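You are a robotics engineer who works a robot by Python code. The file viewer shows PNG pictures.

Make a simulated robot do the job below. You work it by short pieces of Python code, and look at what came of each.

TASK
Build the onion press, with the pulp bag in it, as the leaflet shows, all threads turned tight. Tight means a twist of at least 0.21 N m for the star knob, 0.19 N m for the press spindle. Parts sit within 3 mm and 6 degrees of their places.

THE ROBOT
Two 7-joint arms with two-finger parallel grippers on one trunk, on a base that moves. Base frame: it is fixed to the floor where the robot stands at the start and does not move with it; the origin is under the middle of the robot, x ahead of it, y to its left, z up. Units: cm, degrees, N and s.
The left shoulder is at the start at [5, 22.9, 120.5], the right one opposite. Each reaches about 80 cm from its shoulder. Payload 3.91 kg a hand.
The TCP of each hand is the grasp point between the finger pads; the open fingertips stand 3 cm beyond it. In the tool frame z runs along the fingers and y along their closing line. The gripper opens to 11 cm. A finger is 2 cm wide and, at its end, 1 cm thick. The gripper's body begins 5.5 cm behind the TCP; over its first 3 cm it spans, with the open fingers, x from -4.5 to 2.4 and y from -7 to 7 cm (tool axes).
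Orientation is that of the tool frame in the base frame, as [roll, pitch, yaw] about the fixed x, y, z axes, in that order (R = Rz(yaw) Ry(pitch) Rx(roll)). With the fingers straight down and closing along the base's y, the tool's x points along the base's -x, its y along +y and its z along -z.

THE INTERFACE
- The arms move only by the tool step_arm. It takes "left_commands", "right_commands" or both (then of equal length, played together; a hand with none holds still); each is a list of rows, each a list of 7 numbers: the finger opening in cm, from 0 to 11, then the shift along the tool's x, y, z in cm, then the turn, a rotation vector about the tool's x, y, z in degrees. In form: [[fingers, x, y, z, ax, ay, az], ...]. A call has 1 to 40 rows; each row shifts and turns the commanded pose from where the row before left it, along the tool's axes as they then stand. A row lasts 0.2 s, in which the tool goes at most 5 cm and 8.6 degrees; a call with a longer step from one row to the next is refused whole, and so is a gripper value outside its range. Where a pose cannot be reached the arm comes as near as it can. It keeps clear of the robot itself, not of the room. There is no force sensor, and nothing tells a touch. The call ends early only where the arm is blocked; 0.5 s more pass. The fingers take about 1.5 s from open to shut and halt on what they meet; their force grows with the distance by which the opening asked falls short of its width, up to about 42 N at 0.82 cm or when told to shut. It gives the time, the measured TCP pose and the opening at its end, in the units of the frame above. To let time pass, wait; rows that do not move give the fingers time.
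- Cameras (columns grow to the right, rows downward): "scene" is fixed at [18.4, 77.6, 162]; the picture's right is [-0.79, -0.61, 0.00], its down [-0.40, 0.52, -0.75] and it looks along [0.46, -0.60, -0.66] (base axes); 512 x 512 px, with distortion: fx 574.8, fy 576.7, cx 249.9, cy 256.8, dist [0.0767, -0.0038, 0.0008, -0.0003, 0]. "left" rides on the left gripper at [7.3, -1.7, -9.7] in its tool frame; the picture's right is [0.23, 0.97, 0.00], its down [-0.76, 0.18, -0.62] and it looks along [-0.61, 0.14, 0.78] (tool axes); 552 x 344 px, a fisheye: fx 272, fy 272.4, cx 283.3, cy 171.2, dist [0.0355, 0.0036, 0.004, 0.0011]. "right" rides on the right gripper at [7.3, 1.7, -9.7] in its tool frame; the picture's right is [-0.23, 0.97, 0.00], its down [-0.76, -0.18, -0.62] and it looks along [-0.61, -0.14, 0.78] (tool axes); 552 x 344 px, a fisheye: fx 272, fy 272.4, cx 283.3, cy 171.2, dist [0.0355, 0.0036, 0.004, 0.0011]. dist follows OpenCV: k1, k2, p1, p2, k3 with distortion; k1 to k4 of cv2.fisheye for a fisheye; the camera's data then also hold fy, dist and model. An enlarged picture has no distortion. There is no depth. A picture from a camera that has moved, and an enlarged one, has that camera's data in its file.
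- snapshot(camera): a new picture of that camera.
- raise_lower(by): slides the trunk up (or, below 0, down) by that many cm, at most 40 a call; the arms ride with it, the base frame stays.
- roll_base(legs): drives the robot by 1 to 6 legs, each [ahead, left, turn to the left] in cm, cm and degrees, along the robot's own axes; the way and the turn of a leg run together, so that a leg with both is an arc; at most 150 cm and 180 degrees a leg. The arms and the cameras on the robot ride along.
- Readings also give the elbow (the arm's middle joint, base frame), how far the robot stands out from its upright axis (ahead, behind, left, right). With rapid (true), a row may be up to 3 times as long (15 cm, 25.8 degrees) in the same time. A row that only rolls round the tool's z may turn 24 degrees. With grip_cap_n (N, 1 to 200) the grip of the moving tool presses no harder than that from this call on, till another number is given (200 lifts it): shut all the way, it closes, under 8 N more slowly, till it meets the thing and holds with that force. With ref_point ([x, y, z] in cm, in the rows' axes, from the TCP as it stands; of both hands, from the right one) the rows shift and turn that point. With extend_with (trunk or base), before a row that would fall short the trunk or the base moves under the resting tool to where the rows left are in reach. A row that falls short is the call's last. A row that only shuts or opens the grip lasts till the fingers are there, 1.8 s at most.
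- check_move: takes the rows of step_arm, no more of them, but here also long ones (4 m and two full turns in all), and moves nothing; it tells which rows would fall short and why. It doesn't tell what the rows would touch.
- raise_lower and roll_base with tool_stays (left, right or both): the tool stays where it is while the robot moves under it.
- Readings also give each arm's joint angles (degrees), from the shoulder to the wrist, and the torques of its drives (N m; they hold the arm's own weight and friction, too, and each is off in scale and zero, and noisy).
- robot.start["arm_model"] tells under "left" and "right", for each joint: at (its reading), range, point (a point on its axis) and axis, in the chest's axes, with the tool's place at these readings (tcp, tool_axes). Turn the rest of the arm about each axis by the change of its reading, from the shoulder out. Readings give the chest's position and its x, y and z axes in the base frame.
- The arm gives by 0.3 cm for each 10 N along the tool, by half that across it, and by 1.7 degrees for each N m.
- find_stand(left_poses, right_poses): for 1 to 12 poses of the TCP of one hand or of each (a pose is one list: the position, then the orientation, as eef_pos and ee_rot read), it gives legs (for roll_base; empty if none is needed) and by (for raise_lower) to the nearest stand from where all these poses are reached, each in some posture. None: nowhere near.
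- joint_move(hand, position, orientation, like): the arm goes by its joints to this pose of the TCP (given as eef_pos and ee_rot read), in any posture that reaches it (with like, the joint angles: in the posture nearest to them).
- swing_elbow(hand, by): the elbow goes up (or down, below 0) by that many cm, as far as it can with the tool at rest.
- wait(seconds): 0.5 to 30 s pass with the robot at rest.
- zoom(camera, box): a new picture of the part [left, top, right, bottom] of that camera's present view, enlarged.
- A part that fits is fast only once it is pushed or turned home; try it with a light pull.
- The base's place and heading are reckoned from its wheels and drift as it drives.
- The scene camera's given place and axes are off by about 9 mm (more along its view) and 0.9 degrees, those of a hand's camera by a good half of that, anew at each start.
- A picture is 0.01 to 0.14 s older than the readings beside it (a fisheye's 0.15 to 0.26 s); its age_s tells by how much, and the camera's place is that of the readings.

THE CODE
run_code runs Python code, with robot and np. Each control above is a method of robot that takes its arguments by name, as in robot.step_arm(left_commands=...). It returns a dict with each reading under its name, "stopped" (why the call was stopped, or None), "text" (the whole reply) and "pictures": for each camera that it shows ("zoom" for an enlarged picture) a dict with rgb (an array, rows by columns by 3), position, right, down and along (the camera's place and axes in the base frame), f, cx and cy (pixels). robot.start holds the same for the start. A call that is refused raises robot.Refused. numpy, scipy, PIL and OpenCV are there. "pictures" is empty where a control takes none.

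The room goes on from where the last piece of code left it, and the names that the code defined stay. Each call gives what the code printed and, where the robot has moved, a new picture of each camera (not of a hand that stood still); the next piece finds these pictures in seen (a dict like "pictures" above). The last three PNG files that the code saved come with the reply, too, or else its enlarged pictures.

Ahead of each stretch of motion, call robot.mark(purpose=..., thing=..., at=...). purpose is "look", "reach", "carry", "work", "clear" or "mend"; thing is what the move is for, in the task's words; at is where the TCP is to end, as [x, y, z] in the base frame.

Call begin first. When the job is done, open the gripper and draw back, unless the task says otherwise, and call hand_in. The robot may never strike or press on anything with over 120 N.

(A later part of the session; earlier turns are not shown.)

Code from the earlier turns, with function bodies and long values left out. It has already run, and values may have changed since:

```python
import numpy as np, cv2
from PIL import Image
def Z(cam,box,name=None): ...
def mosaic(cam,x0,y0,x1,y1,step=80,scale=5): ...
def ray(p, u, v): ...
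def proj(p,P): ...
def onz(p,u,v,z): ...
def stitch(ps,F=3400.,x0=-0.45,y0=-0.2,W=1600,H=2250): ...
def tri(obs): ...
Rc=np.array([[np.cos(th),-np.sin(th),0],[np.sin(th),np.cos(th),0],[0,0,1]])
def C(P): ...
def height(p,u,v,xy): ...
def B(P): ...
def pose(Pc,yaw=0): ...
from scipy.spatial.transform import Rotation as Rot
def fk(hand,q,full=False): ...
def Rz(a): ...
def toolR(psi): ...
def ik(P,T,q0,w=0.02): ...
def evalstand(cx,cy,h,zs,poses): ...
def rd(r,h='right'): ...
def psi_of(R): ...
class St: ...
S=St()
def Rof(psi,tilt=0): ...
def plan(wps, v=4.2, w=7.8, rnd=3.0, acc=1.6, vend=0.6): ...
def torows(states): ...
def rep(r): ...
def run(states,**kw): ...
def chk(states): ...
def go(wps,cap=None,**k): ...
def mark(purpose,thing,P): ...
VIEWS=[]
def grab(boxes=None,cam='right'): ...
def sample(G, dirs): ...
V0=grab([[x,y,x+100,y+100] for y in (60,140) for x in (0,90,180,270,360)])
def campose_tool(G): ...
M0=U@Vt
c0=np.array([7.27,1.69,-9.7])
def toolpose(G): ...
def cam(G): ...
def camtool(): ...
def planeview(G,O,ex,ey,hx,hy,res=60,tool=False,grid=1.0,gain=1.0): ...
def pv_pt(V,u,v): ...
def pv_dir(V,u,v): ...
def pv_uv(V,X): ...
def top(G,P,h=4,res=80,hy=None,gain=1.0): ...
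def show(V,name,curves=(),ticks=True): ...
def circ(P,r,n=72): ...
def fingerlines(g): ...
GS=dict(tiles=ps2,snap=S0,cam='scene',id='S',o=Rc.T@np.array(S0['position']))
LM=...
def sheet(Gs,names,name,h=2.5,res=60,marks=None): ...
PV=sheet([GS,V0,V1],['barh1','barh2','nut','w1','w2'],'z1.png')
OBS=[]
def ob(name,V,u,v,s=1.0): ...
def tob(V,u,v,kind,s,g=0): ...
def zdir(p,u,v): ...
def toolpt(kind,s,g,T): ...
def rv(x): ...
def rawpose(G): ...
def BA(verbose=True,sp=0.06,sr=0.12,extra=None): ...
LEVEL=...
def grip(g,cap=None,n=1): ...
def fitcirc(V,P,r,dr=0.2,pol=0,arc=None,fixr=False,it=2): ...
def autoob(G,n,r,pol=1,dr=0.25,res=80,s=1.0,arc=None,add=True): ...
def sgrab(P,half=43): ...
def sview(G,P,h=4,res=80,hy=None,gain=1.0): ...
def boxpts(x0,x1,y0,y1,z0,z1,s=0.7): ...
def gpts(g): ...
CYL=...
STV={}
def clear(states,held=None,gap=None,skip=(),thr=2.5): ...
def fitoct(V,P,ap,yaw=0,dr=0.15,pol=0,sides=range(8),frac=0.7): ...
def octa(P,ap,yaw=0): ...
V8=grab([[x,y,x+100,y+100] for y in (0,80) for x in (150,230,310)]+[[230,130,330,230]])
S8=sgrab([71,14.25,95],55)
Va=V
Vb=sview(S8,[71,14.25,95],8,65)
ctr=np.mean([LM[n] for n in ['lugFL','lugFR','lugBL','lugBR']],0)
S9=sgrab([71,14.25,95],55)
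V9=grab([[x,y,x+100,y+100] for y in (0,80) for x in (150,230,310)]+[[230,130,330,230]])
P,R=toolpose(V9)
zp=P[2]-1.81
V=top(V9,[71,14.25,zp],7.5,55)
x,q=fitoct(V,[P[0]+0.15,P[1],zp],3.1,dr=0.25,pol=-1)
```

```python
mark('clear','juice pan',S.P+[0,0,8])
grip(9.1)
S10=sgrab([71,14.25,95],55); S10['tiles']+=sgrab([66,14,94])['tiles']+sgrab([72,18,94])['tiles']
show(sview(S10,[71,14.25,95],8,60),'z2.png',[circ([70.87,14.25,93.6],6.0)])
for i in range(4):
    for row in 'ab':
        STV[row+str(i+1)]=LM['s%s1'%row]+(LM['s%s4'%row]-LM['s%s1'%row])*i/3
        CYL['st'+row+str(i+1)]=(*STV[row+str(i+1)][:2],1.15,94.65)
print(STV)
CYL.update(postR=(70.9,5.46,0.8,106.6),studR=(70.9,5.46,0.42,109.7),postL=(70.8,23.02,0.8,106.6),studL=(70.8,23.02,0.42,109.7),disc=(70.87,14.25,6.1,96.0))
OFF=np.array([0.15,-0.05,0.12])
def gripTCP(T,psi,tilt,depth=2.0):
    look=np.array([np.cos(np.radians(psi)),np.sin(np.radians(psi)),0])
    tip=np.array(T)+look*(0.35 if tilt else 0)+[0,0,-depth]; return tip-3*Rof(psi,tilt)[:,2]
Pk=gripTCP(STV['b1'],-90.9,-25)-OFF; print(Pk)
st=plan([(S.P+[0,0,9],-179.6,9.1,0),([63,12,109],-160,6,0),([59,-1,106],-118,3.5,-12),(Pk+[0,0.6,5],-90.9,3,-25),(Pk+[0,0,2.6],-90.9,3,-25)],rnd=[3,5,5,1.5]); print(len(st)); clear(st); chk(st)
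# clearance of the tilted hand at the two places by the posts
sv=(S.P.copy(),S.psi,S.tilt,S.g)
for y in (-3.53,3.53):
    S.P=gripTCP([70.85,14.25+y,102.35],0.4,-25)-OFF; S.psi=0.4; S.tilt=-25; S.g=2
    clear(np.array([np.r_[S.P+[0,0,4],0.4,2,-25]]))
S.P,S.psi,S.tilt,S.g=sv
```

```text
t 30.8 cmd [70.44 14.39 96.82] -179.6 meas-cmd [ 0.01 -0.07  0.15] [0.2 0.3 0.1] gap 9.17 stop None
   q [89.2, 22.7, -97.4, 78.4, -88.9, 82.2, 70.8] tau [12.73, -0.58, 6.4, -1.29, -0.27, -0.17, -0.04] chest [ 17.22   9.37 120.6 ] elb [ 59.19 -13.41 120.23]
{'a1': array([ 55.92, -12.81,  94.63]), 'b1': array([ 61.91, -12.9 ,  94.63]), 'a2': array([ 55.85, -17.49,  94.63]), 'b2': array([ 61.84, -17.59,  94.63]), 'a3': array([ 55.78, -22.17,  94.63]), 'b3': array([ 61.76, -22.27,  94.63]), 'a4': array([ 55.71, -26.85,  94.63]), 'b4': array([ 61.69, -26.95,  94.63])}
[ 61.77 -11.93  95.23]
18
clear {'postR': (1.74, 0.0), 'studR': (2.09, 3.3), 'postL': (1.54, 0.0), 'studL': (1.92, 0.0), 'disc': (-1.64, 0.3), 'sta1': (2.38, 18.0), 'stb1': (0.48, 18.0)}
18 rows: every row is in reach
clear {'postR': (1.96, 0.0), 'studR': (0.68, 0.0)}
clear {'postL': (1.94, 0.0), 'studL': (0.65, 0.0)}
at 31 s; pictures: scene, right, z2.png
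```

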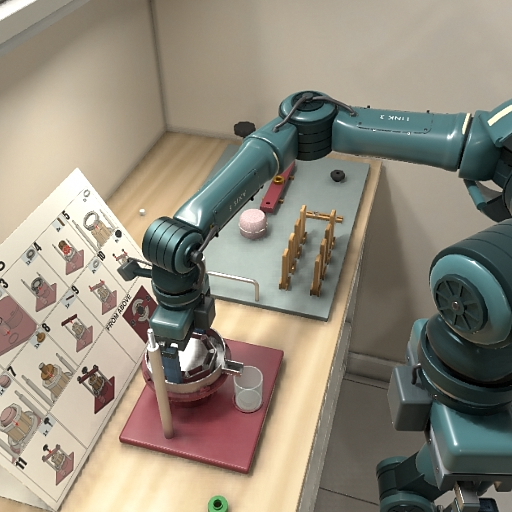

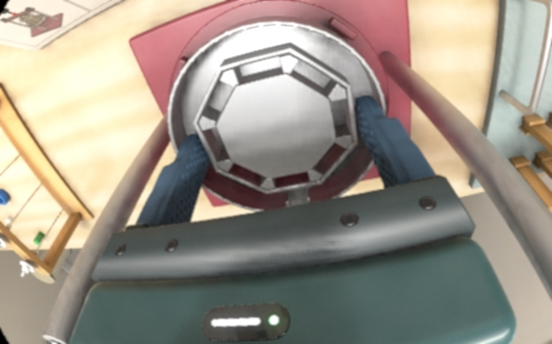

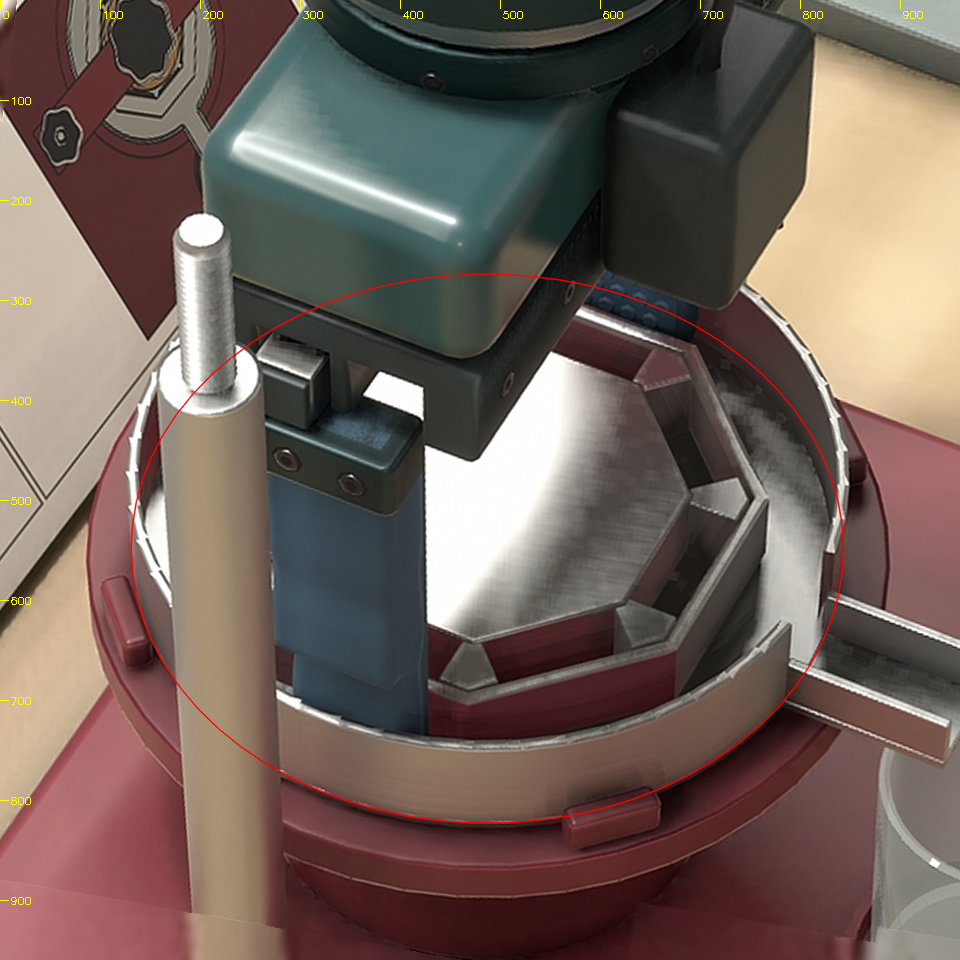

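```python
Pk=gripTCP(STV['b1'],-90.9,-30)-OFF; print(Pk)
mark('reach','stave',Pk)
st=plan([(S.P+[0,0,9],-179.6,9.1,0),([63,12,109],-160,6,0),([59,-1,106],-118,3.5,-14),(Pk+[0,0.6,5.5],-90.9,2.6,-30),(Pk+[0,0,3.0],-90.9,2.6,-30)],rnd=[3,5,5,1.5]); clear(st)
run(st)
V10=grab()
PV.update(sheet([V10],['sa1','sb1','sa4','sb4'],'z1.png',h=2,res=80,marks=1))
S11=sgrab([71,14.25,95],43); S11['tiles']+=sgrab([62,-13,96])['tiles']
V=top(S11,[70.87,14.25,95.3],7,60); x,q=fitoct(V,[70.85,14.2,95.3],3.1,dr=0.2,pol=-1); print(x,q); show(V,'z2.png',[octa([x[0],x[1],95.3],x[2],x[3])])
```

```text
[ 61.77 -11.7   95.11]
clear {'postR': (1.74, 0.0), 'studR': (2.11, 3.0), 'postL': (1.54, 0.0), 'studL': (1.92, 0.0), 'disc': (-1.64, 0.3), 'stb1': (0.54, 18.0)}
t 34.9 cmd [ 61.77 -11.7   98.11] -90.9 meas-cmd [-0.35 -0.03  0.24] [ 0.2  -0.18  0.2 ] gap 2.57 stop None
   q [101.3, 55.3, -114.2, 117.4, -97.6, 103.0, -12.5] tau [9.01, -0.62, 5.7, -0.78, -0.28, 0.31, 0.04] chest [ 17.21   9.37 120.09] elb [ 52.82 -29.67 123.3 ]
[70.75 14.47  3.09  0.46] 1.0
at 35 s; pictures: scene, right, z1.png, z2.png
```

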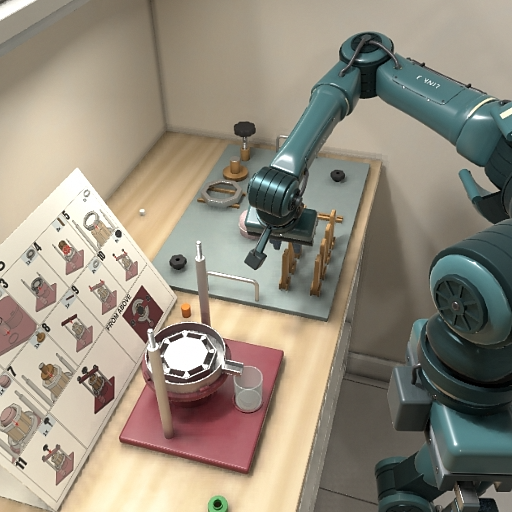

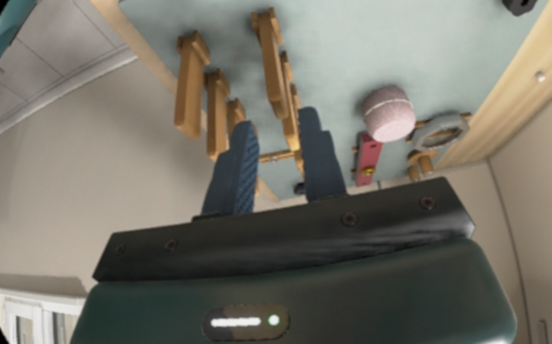

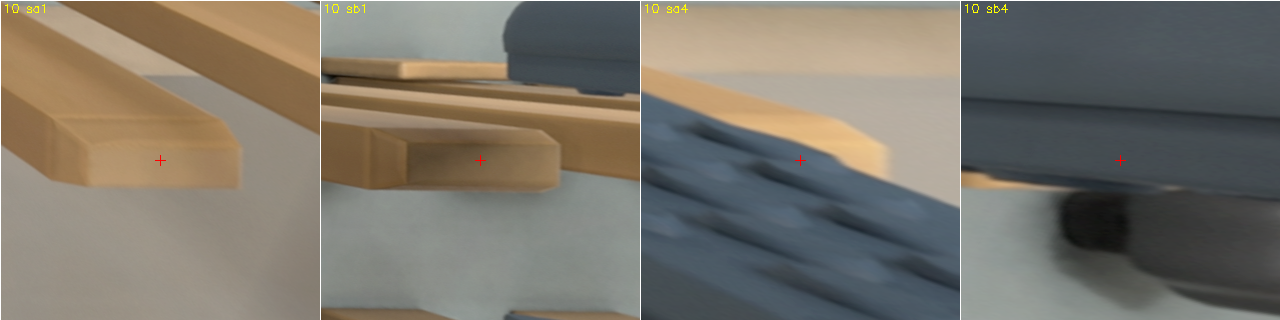

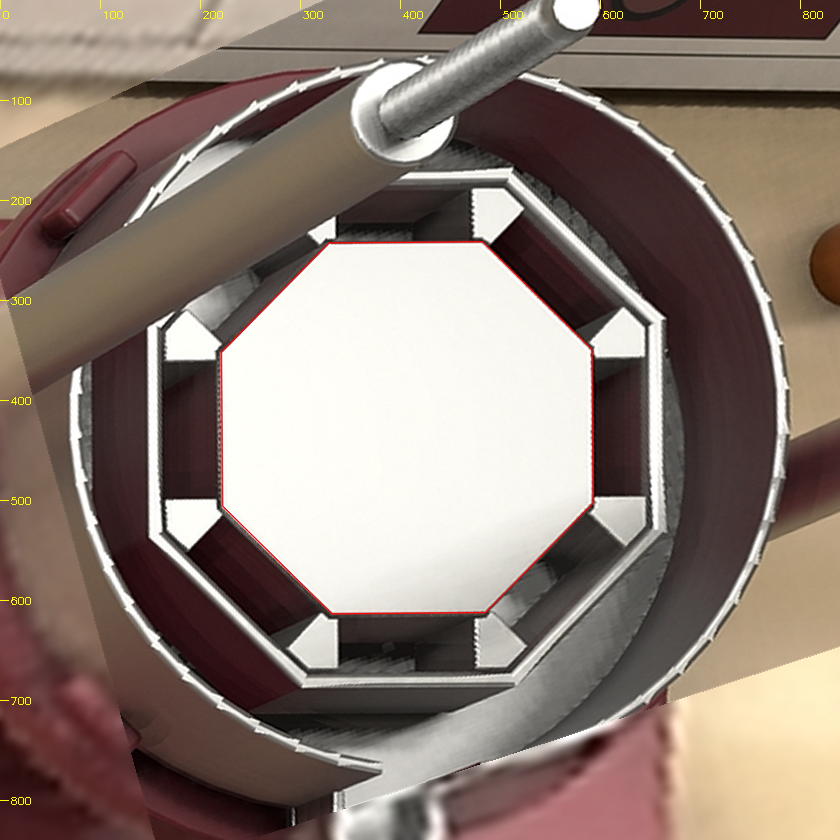

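```python
ob('sa1',PV[(10,'sa1')],164,167,1.3); ob('sb1',PV[(10,'sb1')],163,166)
autoob(V10,'barh1',0.47,s=1.5)
BA(False)
P,R=toolpose(V10); print(P,P-S.P,rawpose(V10)[0]-S.P, LM['sb1'],LM['sa1'])
for G in VIEWS: print(G['id'],'pic-cmd',rawpose(G)[0]-G['P'],'read-cmd',rd(G['r'])[0]-G['P'],'BA-cmd',toolpose(G)[0]-G['P'])
show(sview(S11,[62,-13,96],5,70),'z2.png')
```

```text
barh1 10 [-0.13  0.11  0.  ] 0.452 0.72
cost 34.86378779373752 dc [ 0.32  0.41 -1.08] [0.03 0.02 0.05] dr [-0.21 -0.28  0.6 ] [0.06 0.1  0.07]
scene [-0.11 -0.81  0.58  0.08 -1.02 -0.4 ] [0.16 0.13 0.25 0.09 0.11 0.07]
T [ 0.93  0.08  0.39  2.28  4.59  2.52 -6.4   0.96  0.03] stands []
[ 61.66 -11.73  98.25] [-0.12 -0.03  0.14] [-0.16 -0.03  0.14] [ 61.88 -12.9   94.65] [ 55.89 -12.8   94.65]
0 pic-cmd [ 0.17 -0.07  0.22] read-cmd [0. 0. 0.] BA-cmd [ 0.17 -0.12  0.21]
1 pic-cmd [ 0.09 -0.12  0.06] read-cmd [ 0.05 -0.05  0.03] BA-cmd [ 0.09 -0.13  0.09]
2 pic-cmd [ 0.04 -0.06 -0.05] read-cmd [ 0.08  0.07 -0.02] BA-cmd [ 0.06 -0.07 -0.07]
3 pic-cmd [0.16 0.1  0.21] read-cmd [0.23 0.15 0.12] BA-cmd [0.16 0.07 0.29]
4 pic-cmd [ 0.17 -0.06  0.2 ] read-cmd [0.15 0.   0.25] BA-cmd [ 0.17 -0.06  0.2 ]
5 pic-cmd [0.29 0.01 0.08] read-cmd [0.17 0.01 0.04] BA-cmd [0.22 0.05 0.07]
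6 pic-cmd [ 0.13 -0.11  0.05] read-cmd [ 0.04 -0.07  0.02] BA-cmd [ 0.13 -0.11  0.05]
7 pic-cmd [ 0.18 -0.22  0.28] read-cmd [ 0.16 -0.14  0.14] BA-cmd [ 0.25 -0.22  0.22]
8 pic-cmd [ 0.31 -0.2   0.29] read-cmd [0.27 0.06 0.14] BA-cmd [ 0.25 -0.14  0.3 ]
9 pic-cmd [ 0.16 -0.26  0.37] read-cmd [ 0.03 -0.08  0.26] BA-cmd [ 0.16 -0.26  0.37]
10 pic-cmd [-0.16 -0.03  0.14] read-cmd [-0.35 -0.03  0.24] BA-cmd [-0.12 -0.03  0.14]
at 35 s; pictures: z2.png
```

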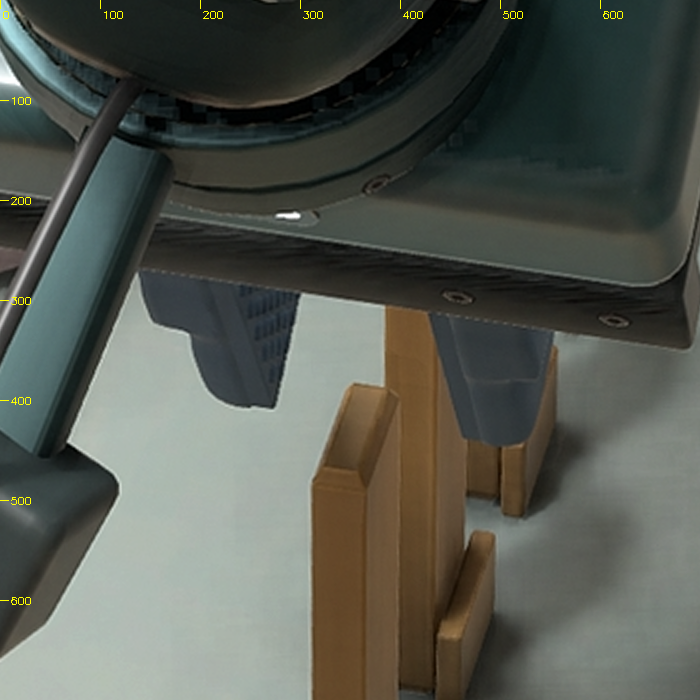

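```python
def now():
    p=robot.snapshot(camera='right')['pictures']['right']
    M=Rc.T@np.array([p['right'],p['down'],p['along']]).T; U,_,Vt=np.linalg.svd(M); R=U@Vt@M0.T
    return Rc.T@np.array(p['position'])-R@c0,R
def dev():
    P,R=now(); return P-S.P,np.degrees(Rot.from_matrix(R@Rof(S.psi,S.tilt).T).as_rotvec())
for i in range(4):
    for row in 'ab':
        STV[row+str(i+1)]=LM['s%s1'%row]+(LM['s%s4'%row]-LM['s%s1'%row])*i/3
Pk=gripTCP(STV['b1'],-90.9,-30)-np.array([-0.08,-0.03,0.14])
go([(Pk+[0,0,1.5],-90.9,2.6,-30),(Pk,-90.9,2.6,-30)],rnd=0.5,acc=1.0,vend=0.4); print(dev())
grip(0,20); print(dev())
V11=grab([[230,0,330,100],[230,80,330,180]]); P,R=toolpose(V11)
def stave_lines(Pb,ang,L=8.5,w=1.05,t=0.38):
    n=np.array([np.cos(np.radians(ang)),np.sin(np.radians(ang)),0]); tg=np.array([-n[1],n[0],0]); z=np.array([0,0,1.])
    q=[Pb+a*t*n+b*w*tg for a,b in((1,1),(1,-1),(-1,-1),(-1,1),(1,1))]; q=np.array(q)
    return [q,q+L*z]+[np.array([a,a+L*z]) for a in q[:4]]
Vv=planeview(V11,STV['b1']+[0,1.05,-4],[1,0,0],[0,0,-1],3,6,80); show(Vv,'z1.png',stave_lines(STV['b1']-[0,0,8.5],-0.9))
```

```text
t 36.2 cmd [ 61.98 -11.72  95.11] -90.9 meas-cmd [-0.01 -0.1   0.04] [ 0.2  -0.09  0.05] gap 2.57 stop None
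   q [97.4, 54.1, -115.5, 115.0, -101.0, 99.6, -12.3] tau [8.57, -0.87, 5.55, -0.73, -0.39, 0.23, 0.04] chest [ 17.21   9.37 120.09] elb [ 53.15 -29.15 122.04]
(array([ 0.03, -0.14,  0.22]), array([ 0.22, -0.1 ,  0.08]))
t 37.5 cmd [ 61.98 -11.72  95.11] -90.9 meas-cmd [-0.14 -0.06  0.06] [0.3  0.17 0.  ] gap 0.68 stop None
   q [97.4, 54.1, -115.5, 115.0, -100.8, 99.6, -12.4] tau [8.94, -0.3, 6.09, -0.92, -0.54, 0.37, -0.04] chest [ 17.2    9.38 120.09] elb [ 53.15 -29.15 122.04]
(array([0.  , 0.06, 0.02]), array([0.26, 0.21, 0.01]))
at 38 s; pictures: scene, right, z1.png
```

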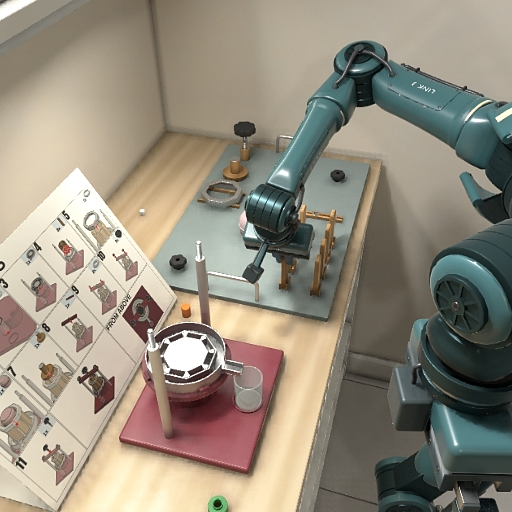

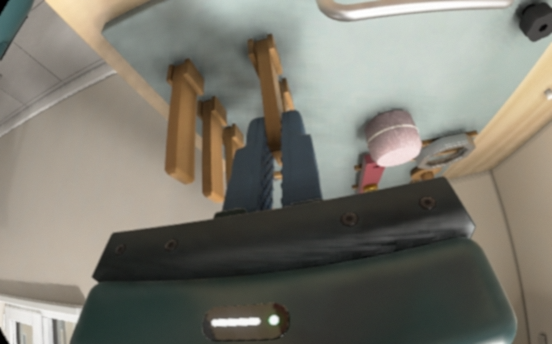

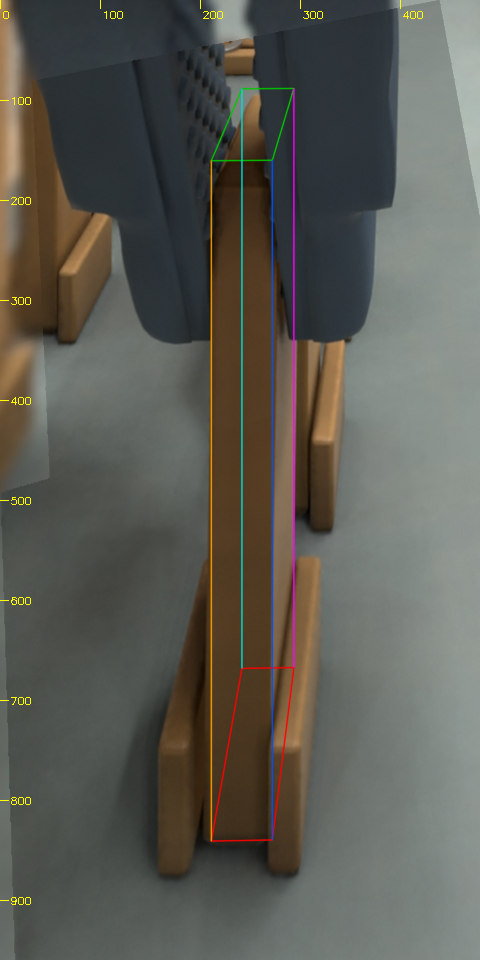

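```python
PAN=np.array([70.85,14.27,95.1]); PYAW=0.45; RP=3.56
def pocket(al): a=np.radians(al+PYAW); return PAN+RP*np.array([np.cos(a),np.sin(a),0])
def heldstave(bt,tilt):
    Ry=Rot.from_euler('y',tilt,degrees=True).as_matrix(); return bt+boxpts(-1.1,1.1,-0.4,0.4,-8.5,0)@Ry
R=Rof(S.psi,S.tilt); bt=R.T@(STV['b1']-[0,0,8.5]-(S.P+[-0.03,-0.06,0.1])); bt[1]=0; print(bt)
CYL.pop('stb1')
OFF=np.array([0.12,-0.03,0.15])
Ph=pocket(270)+[0,0,1.0]-Rof(PYAW,-30)@bt-OFF; print(Ph)
st=plan([(S.P+[0,0,7],-90.9,0,-30),([59.5,-3,108.5],-50,0,-30),([60.5,10.7,108.5],-4,0,-30),(Ph+[0,0,2.2],PYAW,0,-30),(Ph,PYAW,0,-30)],rnd=[3,6,5,1.5],acc=1.3); print(len(st))
clear(st,heldstave(bt,-30),gap=0.8); r=chk(st)
if 'every row' in r['text']:
    mark('carry','stave',Ph-[0,0,2.4]); run(st)
    V12=grab([[230,0,322,92],[230,70,322,162],[310,0,410,100],[150,0,250,100]]); S12=sgrab(pocket(270)+[0,0,3])
    P,R=toolpose(V12); Pb=P+R@bt; print(Pb,pocket(270))
    show(top(V12,pocket(270),3.5,120),'z1.png',[stave_lines(pocket(270),270+PYAW,w=1.16,t=0.46)[0],stave_lines(Pb,270+PYAW,w=1.1,t=0.4)[0]])
    show(sview(S12,pocket(270)+[0,0,1],3.5,110),'z2.png',[stave_lines(pocket(270),270+PYAW,w=1.16,t=0.46)[0],stave_lines(Pb,270+PYAW,w=1.1,t=0.4)[0]])
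```

```text
[3.56 0.   8.4 ]
[ 69.64  10.73 105.01]
19
clear {'studR': (1.97, 19.0), 'disc': (0.1, 19.0), 'stb2': (2.33, 0.0)}
19 rows: every row is in reach
t 41.8 cmd [ 69.64  10.73 105.01] 0.45 meas-cmd [-0.05 -0.16  0.17] [-0.18  0.2  -0.05] gap 0.66 stop None
   q [107.3, 32.1, -108.4, 108.5, -109.2, 78.0, -85.3] tau [11.17, -0.03, 6.31, -1.93, -0.78, -0.18, 0.08] chest [ 17.2    9.39 120.57] elb [ 57.46 -18.71 128.13]
[70.78 10.5  96.07] [70.88 10.71 95.1 ]
at 42 s; pictures: scene, right, z1.png, z2.png
```

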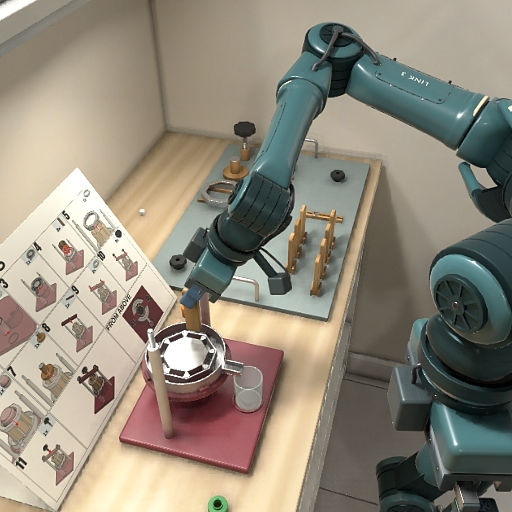

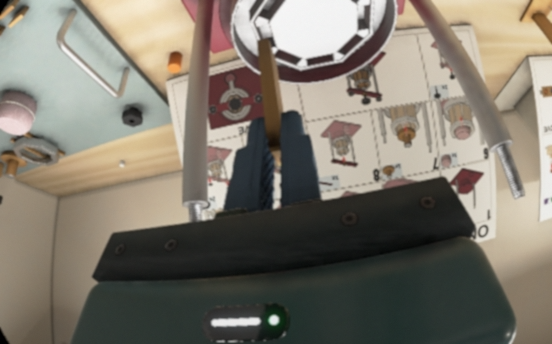

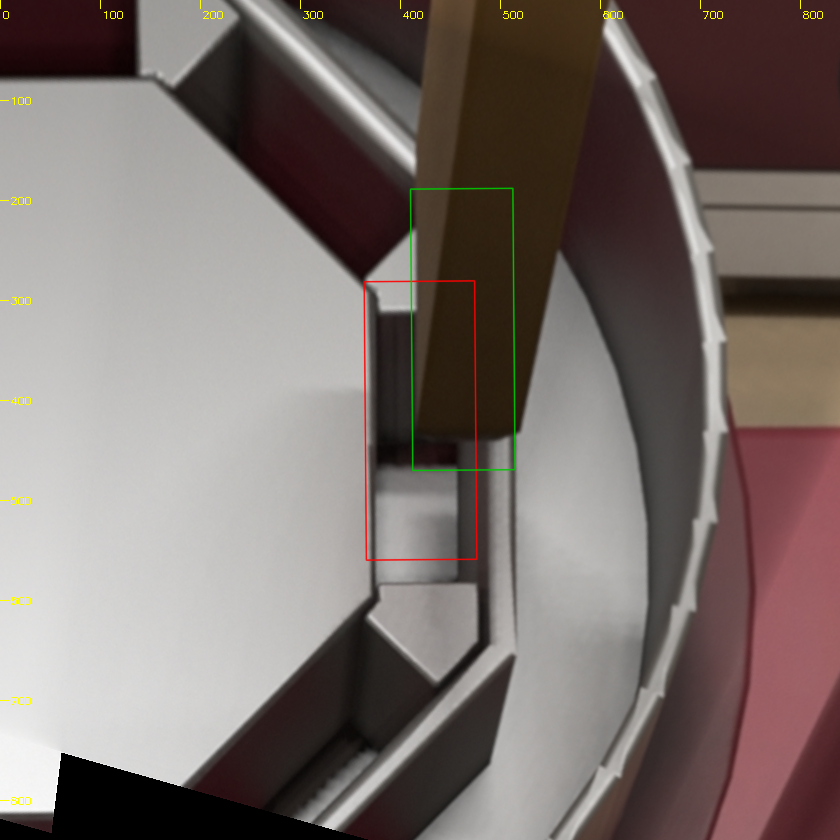

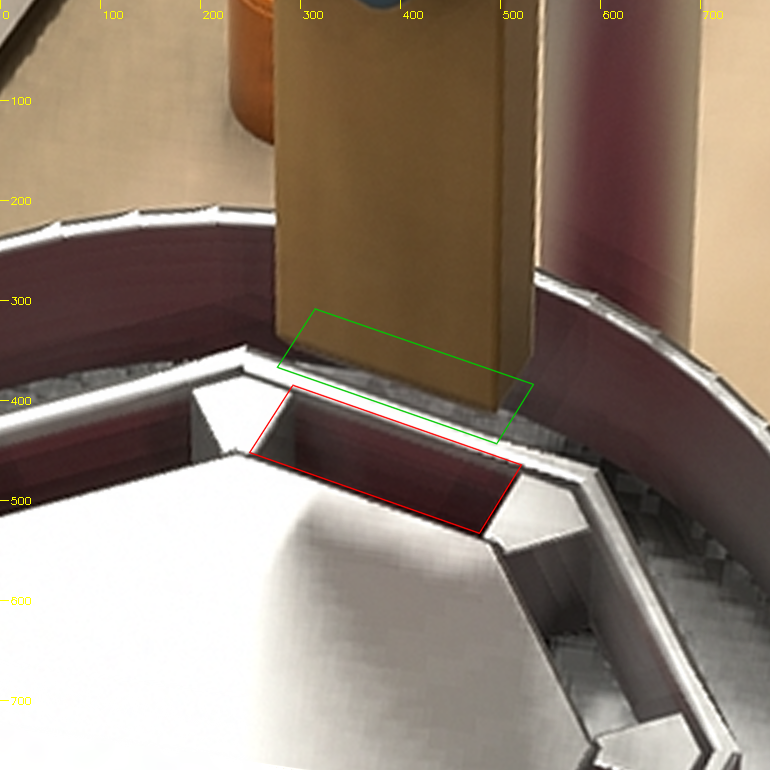

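```python
def tri2(obs):
    A=np.zeros((3,3)); b=np.zeros(3)
    for o,d in obs: Mx=np.eye(3)-np.outer(d,d); A+=Mx; b+=Mx@o
    X=np.linalg.solve(A,b); return X,[float(np.linalg.norm(np.cross(X-o,d))) for o,d in obs]
def wray(V,u,v,shift=(0,0,0)): d=pv_pt(V,u,v)-V['o']; return V['o']+np.array(shift),d/np.linalg.norm(d)
Va=top(V12,pocket(270),3.5,120); Vb=sview(S12,pocket(270)+[0,0,1],3.5,110)
Vt=top(V12,PAN,5,100); x,q=fitoct(Vt,PAN+[-0.22,-0.07,0],3.1,PYAW,dr=0.15,pol=-1,sides=[0,1,2,7,6]); print(x,q)
Vs=top(S12,PAN,5,80); xs,q=fitoct(Vs,PAN,3.1,PYAW,dr=0.15,pol=-1); print(xs,q)
sh=np.r_[xs[:2]-x[:2],0]; print(sh)
for a,b in [((416,438),(497,411)),((521,433),(534,355))]:
    X,e=tri2([wray(Va,*a,sh),wray(Vb,*b)]); print(X,e,X-pocket(270))
zz=X[2]; o,d=wray(Vb,277,337); print(o+d*(zz-o[2])/d[2]-pocket(270))
for b in [(250,453),(484,533),(522,466),(293,387)]: o,d=wray(Vb,*b); print('pocket',o+d*(95.1-o[2])/d[2]-pocket(270))
show(Vt,'z1.png',[octa([x[0],x[1],95.1],x[2],x[3])])
```

```text
[70.67 14.18  3.05  0.33] 1.0
[70.83 14.33  3.09  0.19] 0.6704545454545454
[0.17 0.14 0.  ]
[69.58 11.07 96.7 ] [0.017050406758391336, 0.01705040675840243] [-1.3   0.36  1.6 ]
[69.59 10.3  96.71] [0.004639932986611544, 0.004639932986596624] [-1.29 -0.41  1.61]
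[0.89 0.39 1.61]
pocket [1.14 0.48 0.  ]
pocket [-1.21  0.43  0.  ]
pocket [-1.17 -0.46  0.  ]
pocket [ 1.15 -0.43  0.  ]
at 42 s; pictures: z1.png
```

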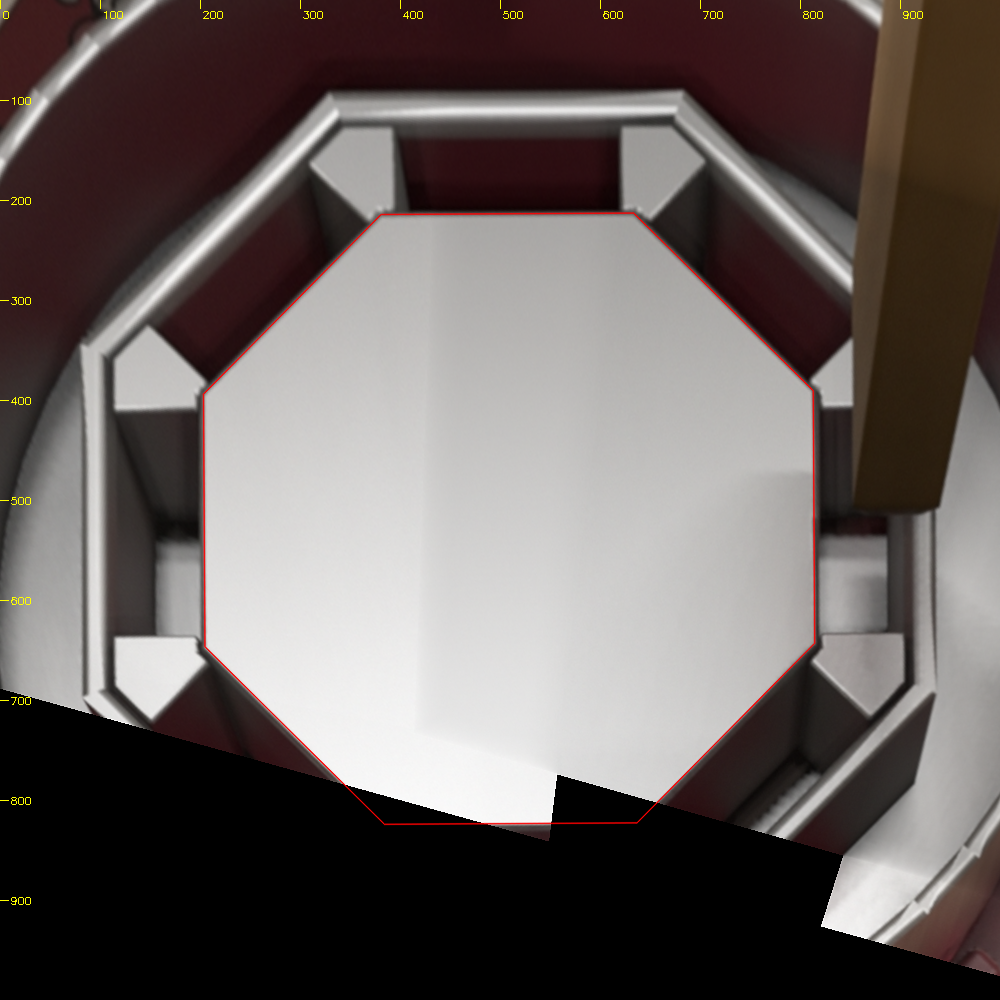

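```python
Vs=top(S11,PAN,5,80); xs,q=fitoct(Vs,PAN,3.1,PYAW,dr=0.15,pol=-1); print(xs,q)
PAN=np.r_[xs[:2],95.1]; PYAW=0.4; AP=3.10
def register(G,sides=range(8),guess=None,dr=0.22):
    # shift this view's camera so that the pan's octagon lies where the scene camera has it
    for it in range(2):
        Vt=top(G,PAN,4.2,100); x,q=fitoct(Vt,PAN,AP,PYAW,dr=dr if it==0 else 0.06,pol=-1,sides=sides)
        o=Vt['o']; k=AP/x[2]; c=np.r_[x[:2],PAN[2]]; sh=PAN-(o+(c-o)*k)
        P,R=toolpose(G); G['TP'],G['TR']=P+sh,R
        print('  reg',G['id'],x,round(q,2),'shift',sh)
    return x
register(V12,[0,1,2,7,6,3,5])
def rel(X,al):
    a=np.radians(al+PYAW); n=np.array([np.cos(a),np.sin(a),0]); t=np.array([-n[1],n[0],0]); d=X-pocket(al); return np.array([d@n,d@t,d[2]])
o_new=cam(V12)[0]; sh=o_new-Va['o']
Xs=[]
for a,b in [((416,438),(497,411)),((521,433),(534,355))]:
    X,e=tri2([wray(Va,*a,sh),wray(Vb,*b)]); print(np.round(e,3),rel(X,270)); Xs.append(X)
o,d=wray(Vb,277,337); print(rel(o+d*(X[2]-o[2])/d[2],270))
for b in [(250,453),(484,533),(522,466),(293,387)]: o,d=wray(Vb,*b); print('pocket',rel(o+d*(95.1-o[2])/d[2],270))
Pb=np.mean(Xs,0)+[1.095,0,0]; P,R=toolpose(V12); print('foot in tool',R.T@(Pb-P),bt, 'tool-cmd',P-S.P)
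```

```text
[70.82 14.33  3.09  0.48] 1.0
  reg 12 [70.66 14.19  3.05  0.35] 0.99 shift [-0.05  0.12  0.25]
  reg 12 [70.82 14.33  3.1   0.31] 0.99 shift [-0.  0.  0.]
[0.01 0.01] [-0.25 -1.23  1.55]
[0.02 0.02] [ 0.54 -1.23  1.54]
[-0.27  0.96  1.54]
pocket [-0.41  1.18  0.  ]
pocket [-0.38 -1.17  0.  ]
pocket [ 0.51 -1.14  0.  ]
pocket [0.5  1.17 0.  ]
foot in tool [3.41 0.   8.11] [3.56 0.   8.4 ] tool-cmd [ 0.02 -0.08  0.37]
at 42 s; pictures: none, as the robot has not moved
```

```python
bt=np.array([3.41,0,8.11])
go([(S.P+[0.135,0.11,-0.6],PYAW,0,-30),(S.P+[0.135,0.11,-1.25],PYAW,0,-30)],rnd=0.3,acc=0.6,vend=0.25)
def look(al,boxes=None,sides=range(8),scene=True,name='z1.png'):
    G=grab(boxes or [[235,0,327,92],[305,0,405,100],[150,0,250,100]]); register(G,sides)
    P,R=toolpose(G); Pb=P+R@bt; print('foot by tool',rel(Pb,al),'tool-cmd',P-S.P)
    a=np.radians(al+PYAW); n=np.array([np.cos(a),np.sin(a),0]); t=np.array([-n[1],n[0],0])
    cv=[stave_lines(pocket(al),al+PYAW,w=1.16,t=0.46)[0],stave_lines(Pb,al+PYAW,w=1.095,t=0.4)[0]]
    Va=planeview(G,pocket(al),t,n,2.5,1.7,160,gain=1.3); ims=[np.vstack([show(Va,None,ticks=True),show(Va,None,cv,False)])]; Vb=None
    if scene:
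        Sg=sgrab(pocket(al)+[0,0,2]); Vb=sview(Sg,pocket(al)+[0,0,0.4],2.2,160,hy=1.7,gain=1.2); ims.append(np.vstack([show(Vb,None),show(Vb,None,cv,False)]))
    Image.fromarray(np.hstack(ims)).save(name); return G,Va,Vb
G,Va,Vb=look(270,sides=[0,1,2,7,6])
```

```text
t 42.7 cmd [ 69.77  10.84 103.76] 0.4 meas-cmd [ 0.08 -0.07  0.03] [-0.17  0.2  -0.1 ] gap 0.66 stop None
   q [105.8, 31.5, -109.2, 107.9, -110.8, 77.0, -84.5] tau [11.16, 0.22, 6.2, -1.83, -0.77, -0.09, 0.03] chest [ 17.2    9.4  120.57] elb [ 57.49 -18.07 127.32]
  reg 13 [70.98 14.38  3.02  0.48] 0.45 shift [-0.51 -0.09  0.38]
  reg 13 [70.79 14.33  3.1   0.04] 0.8 shift [ 0.03  0.   -0.  ]
foot by tool [ 0.05 -0.45  0.37] tool-cmd [-0.44 -0.11  0.44]
at 43 s; pictures: scene, right, z1.png
```

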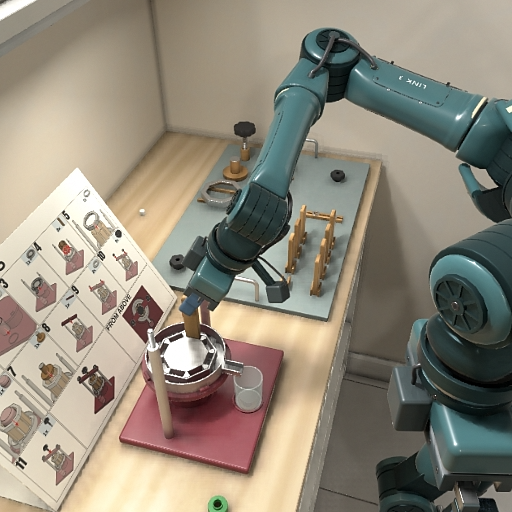

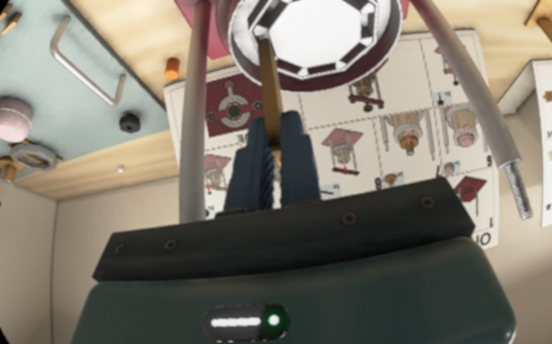

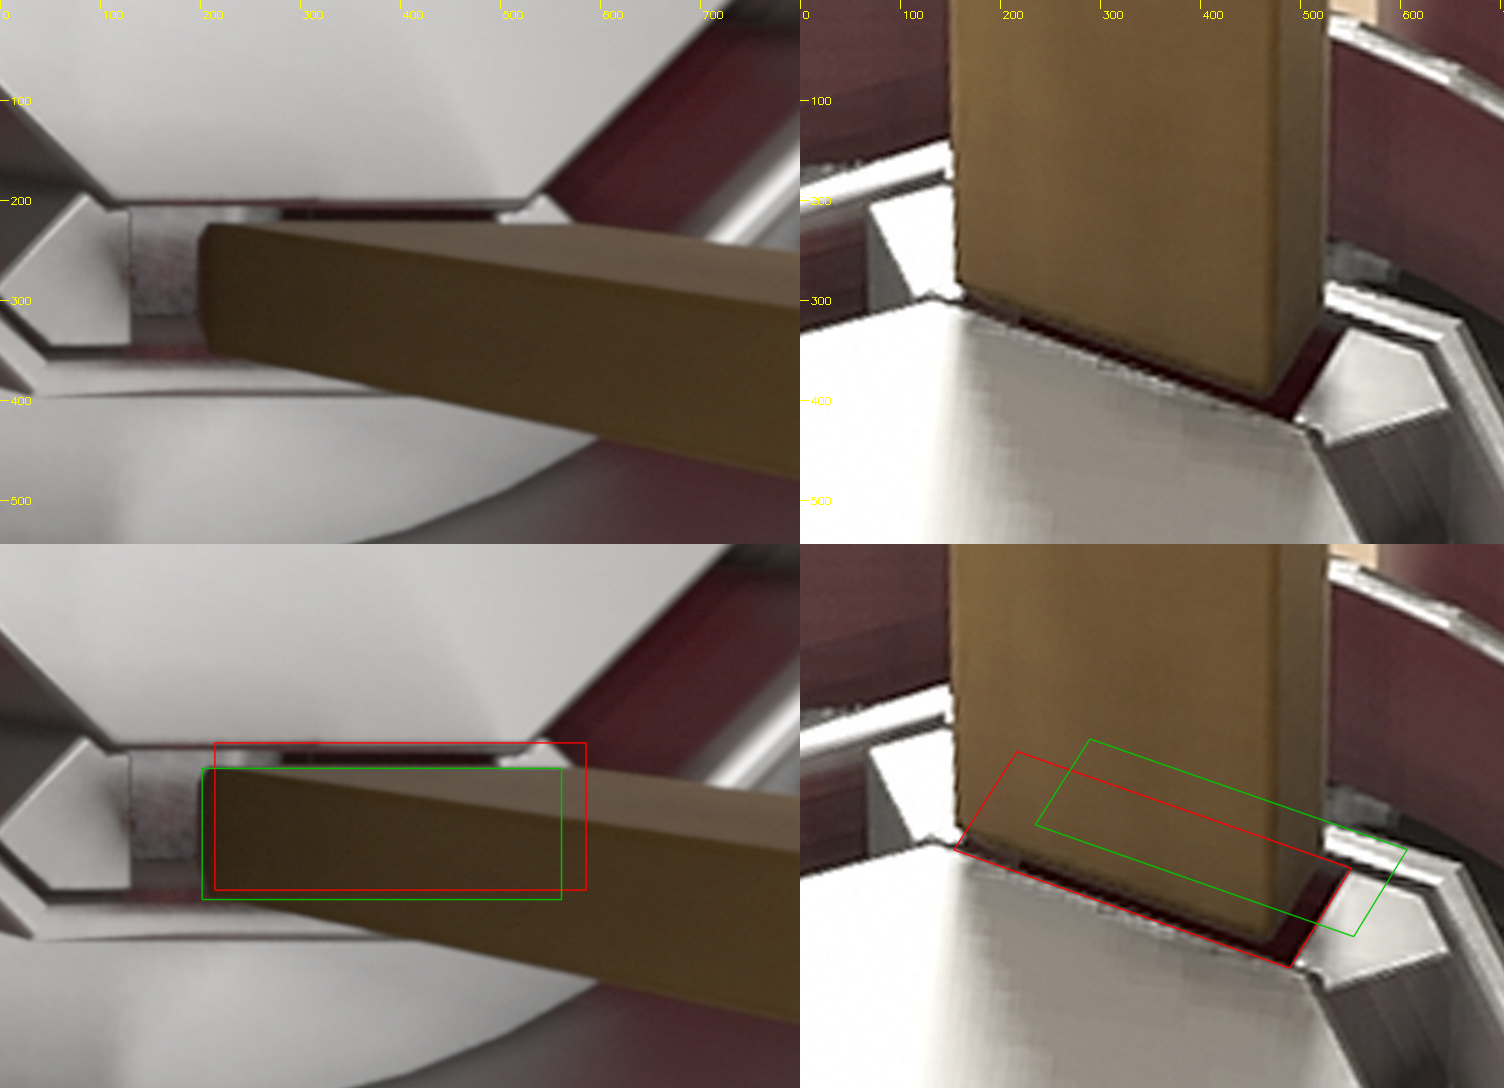

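```python
OFFP=np.array([0.02,-0.08,0.37])
def show_look(G,al,Sg=None,name='z1.png'):
    P,R=toolpose(G); Pb=P+R@bt; print('foot by tool',rel(Pb,al),'tool-cmd',P-G['P'])
    a=np.radians(al+PYAW); n=np.array([np.cos(a),np.sin(a),0]); t=np.array([-n[1],n[0],0])
    cv=[stave_lines(pocket(al),al+PYAW,w=1.16,t=0.46)[0],stave_lines(Pb,al+PYAW,w=1.095,t=0.4)[0]]
    Va=planeview(G,pocket(al),t,n,2.5,1.5,160,gain=1.3); ims=[np.vstack([show(Va,None,ticks=True),show(Va,None,cv,False)])]; Vb=None
    if Sg:
        Vb=sview(Sg,pocket(al)+[0,0,0.4],2.2,160,hy=1.5,gain=1.2); ims.append(np.vstack([show(Vb,None),show(Vb,None,cv,False)]))
    Image.fromarray(np.hstack(ims)).save(name); return Va,Vb
def look(al,boxes=None,sides=range(8),scene=True,name='z1.png'):
    G=grab(boxes or [[235,0,327,92],[305,0,405,100],[150,0,250,100]]); G['TP'],G['TR']=S.P+OFFP,rawpose(G)[1]; register(G,sides,dr=0.18)
    Sg=sgrab(pocket(al)+[0,0,2]) if scene else None; G['Sg']=Sg
    return (G,)+show_look(G,al,Sg,name)
G['TP']=G['P']+OFFP; register(G,[0,1,2,7,6],dr=0.18); Va,Vb=show_look(G,270,Vb['G'])
```

```text
reg 13 [70.74 14.35  3.09  0.23] 1.0 shift [ 0.02 -0.03  0.07]
  reg 13 [70.82 14.33  3.1   0.28] 1.0 shift [ 0.01 -0.   -0.  ]
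foot by tool [0.05 0.04 0.36] tool-cmd [ 0.05 -0.11  0.43]
at 43 s; pictures: z1.png
```

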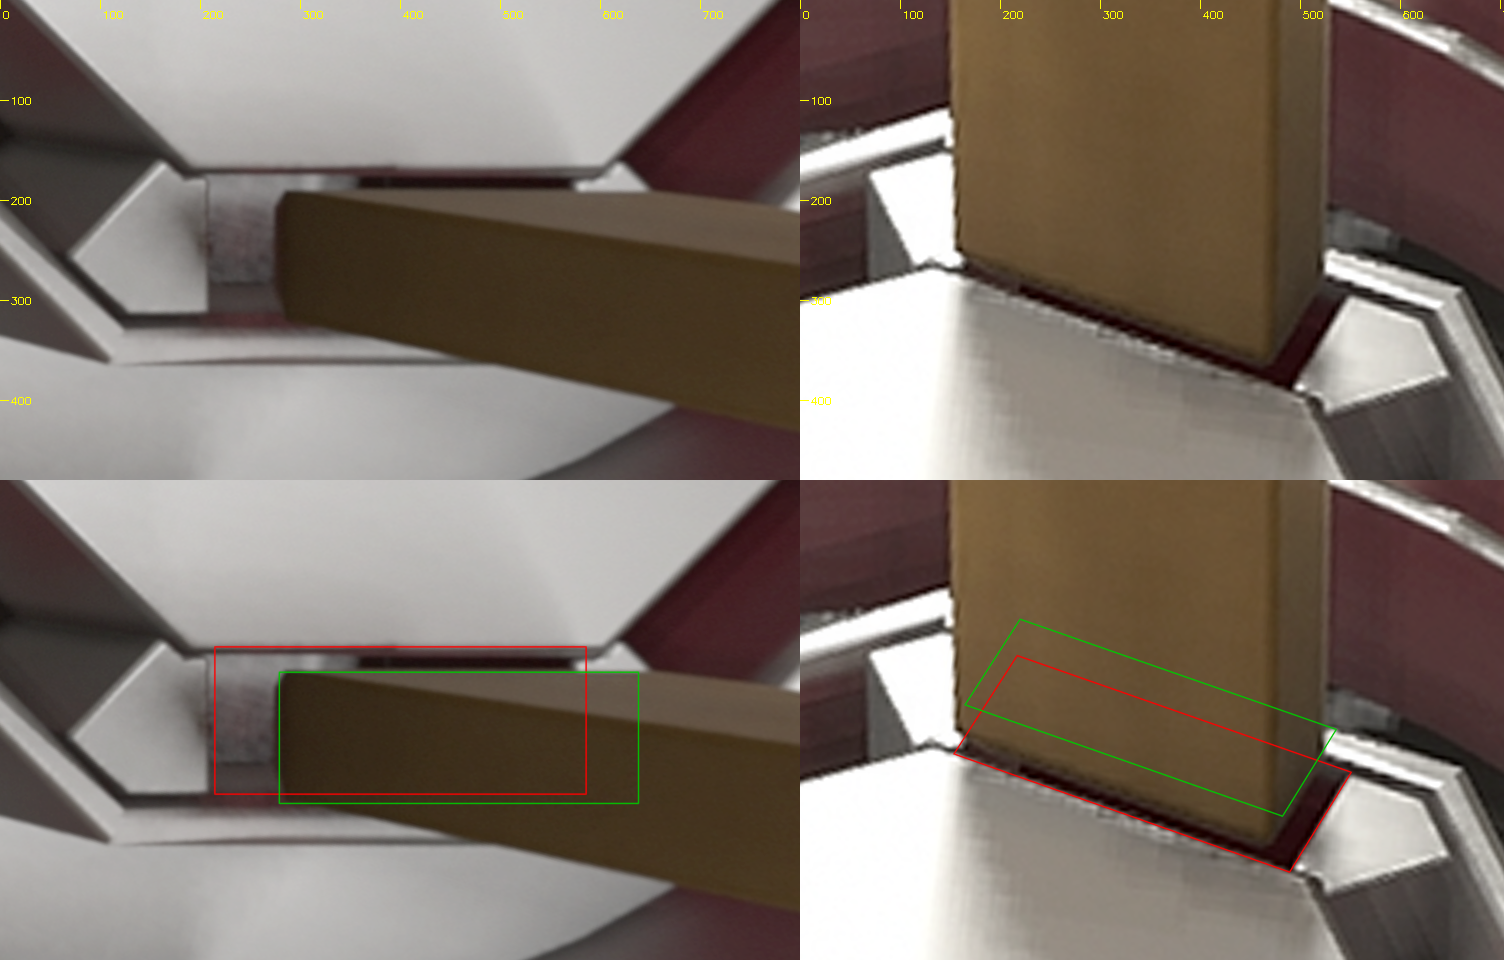

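```python
go([(S.P+[-0.11,0.02,-0.08],PYAW,0,-30)],acc=0.3,vend=0.2)
OFFP=np.array([0.05,-0.11,0.43])
G,Va,Vb=look(270,sides=[0,1,2,7,6])
```

```text
t 43.2 cmd [ 69.66  10.86 103.68] 0.4 meas-cmd [ 0.15 -0.25  0.04] [-0.17  0.2  -0.1 ] gap 0.66 stop None
   q [105.7, 31.6, -109.2, 108.0, -111.0, 77.0, -84.4] tau [11.02, -0.38, 6.41, -1.69, -0.81, -0.11, 0.0] chest [ 17.21   9.39 120.57] elb [ 57.49 -18.07 127.32]
  reg 14 [70.86 14.31  3.12  0.25] 1.0 shift [ 0.05  0.04 -0.1 ]
  reg 14 [70.82 14.33  3.1   0.29] 1.0 shift [ 0.01  0.   -0.  ]
foot by tool [ 0.   -0.01  0.17] tool-cmd [ 0.11 -0.07  0.32]
at 43 s; pictures: scene, z1.png
```

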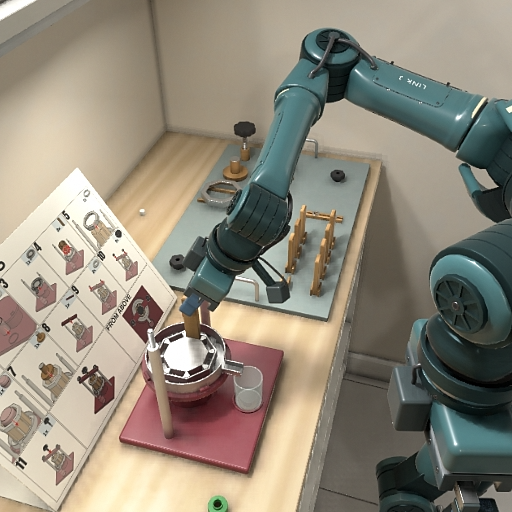

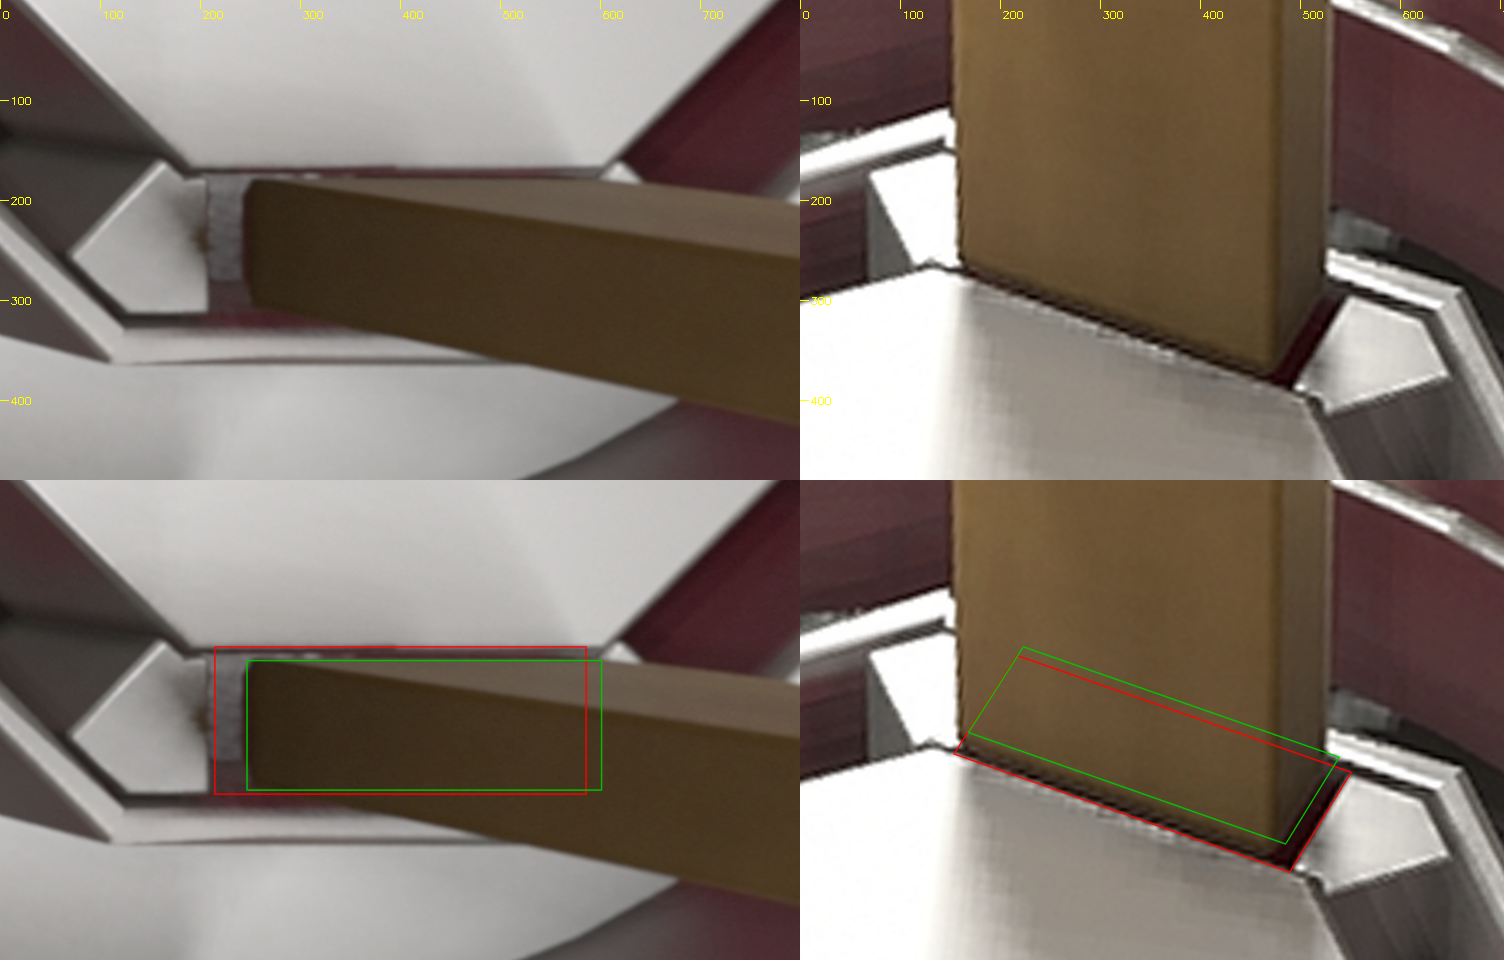

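```python
def steps(ds,psi=None,g=None):
    P=S.P.copy(); st=[]
    for d in ds: P=P+d; st.append(np.r_[P,S.psi if psi is None else psi,S.g if g is None else g,S.tilt])
    return run(np.array(st))
steps([[-0.07,0,0],[0,0,-0.15],[0,0,-0.25],[0,0,-0.25]])
OFFP=np.array([0.08,-0.09,0.35])
G,Va,Vb=look(270,sides=[0,1,2,7,6])
```

```text
t 44.3 cmd [ 69.59  10.86 103.03] 0.4 meas-cmd [ 0.08 -0.15  0.  ] [-0.17  0.2  -0.1 ] gap 0.66 stop None
   q [105.1, 31.6, -109.6, 108.2, -111.8, 76.7, -83.8] tau [11.03, -0.38, 6.37, -1.6, -0.75, -0.14, 0.01] chest [ 17.21   9.39 120.57] elb [ 57.78 -18.42 127.03]
  reg 15 [70.71 14.36  3.08  0.23] 1.0 shift [ 0.01 -0.05  0.11]
  reg 15 [70.82 14.33  3.1   0.29] 1.0 shift [-0. -0.  0.]
foot by tool [ 0.06 -0.1  -0.34] tool-cmd [ 0.09 -0.14  0.46]
at 44 s; pictures: scene, right, z1.png
```

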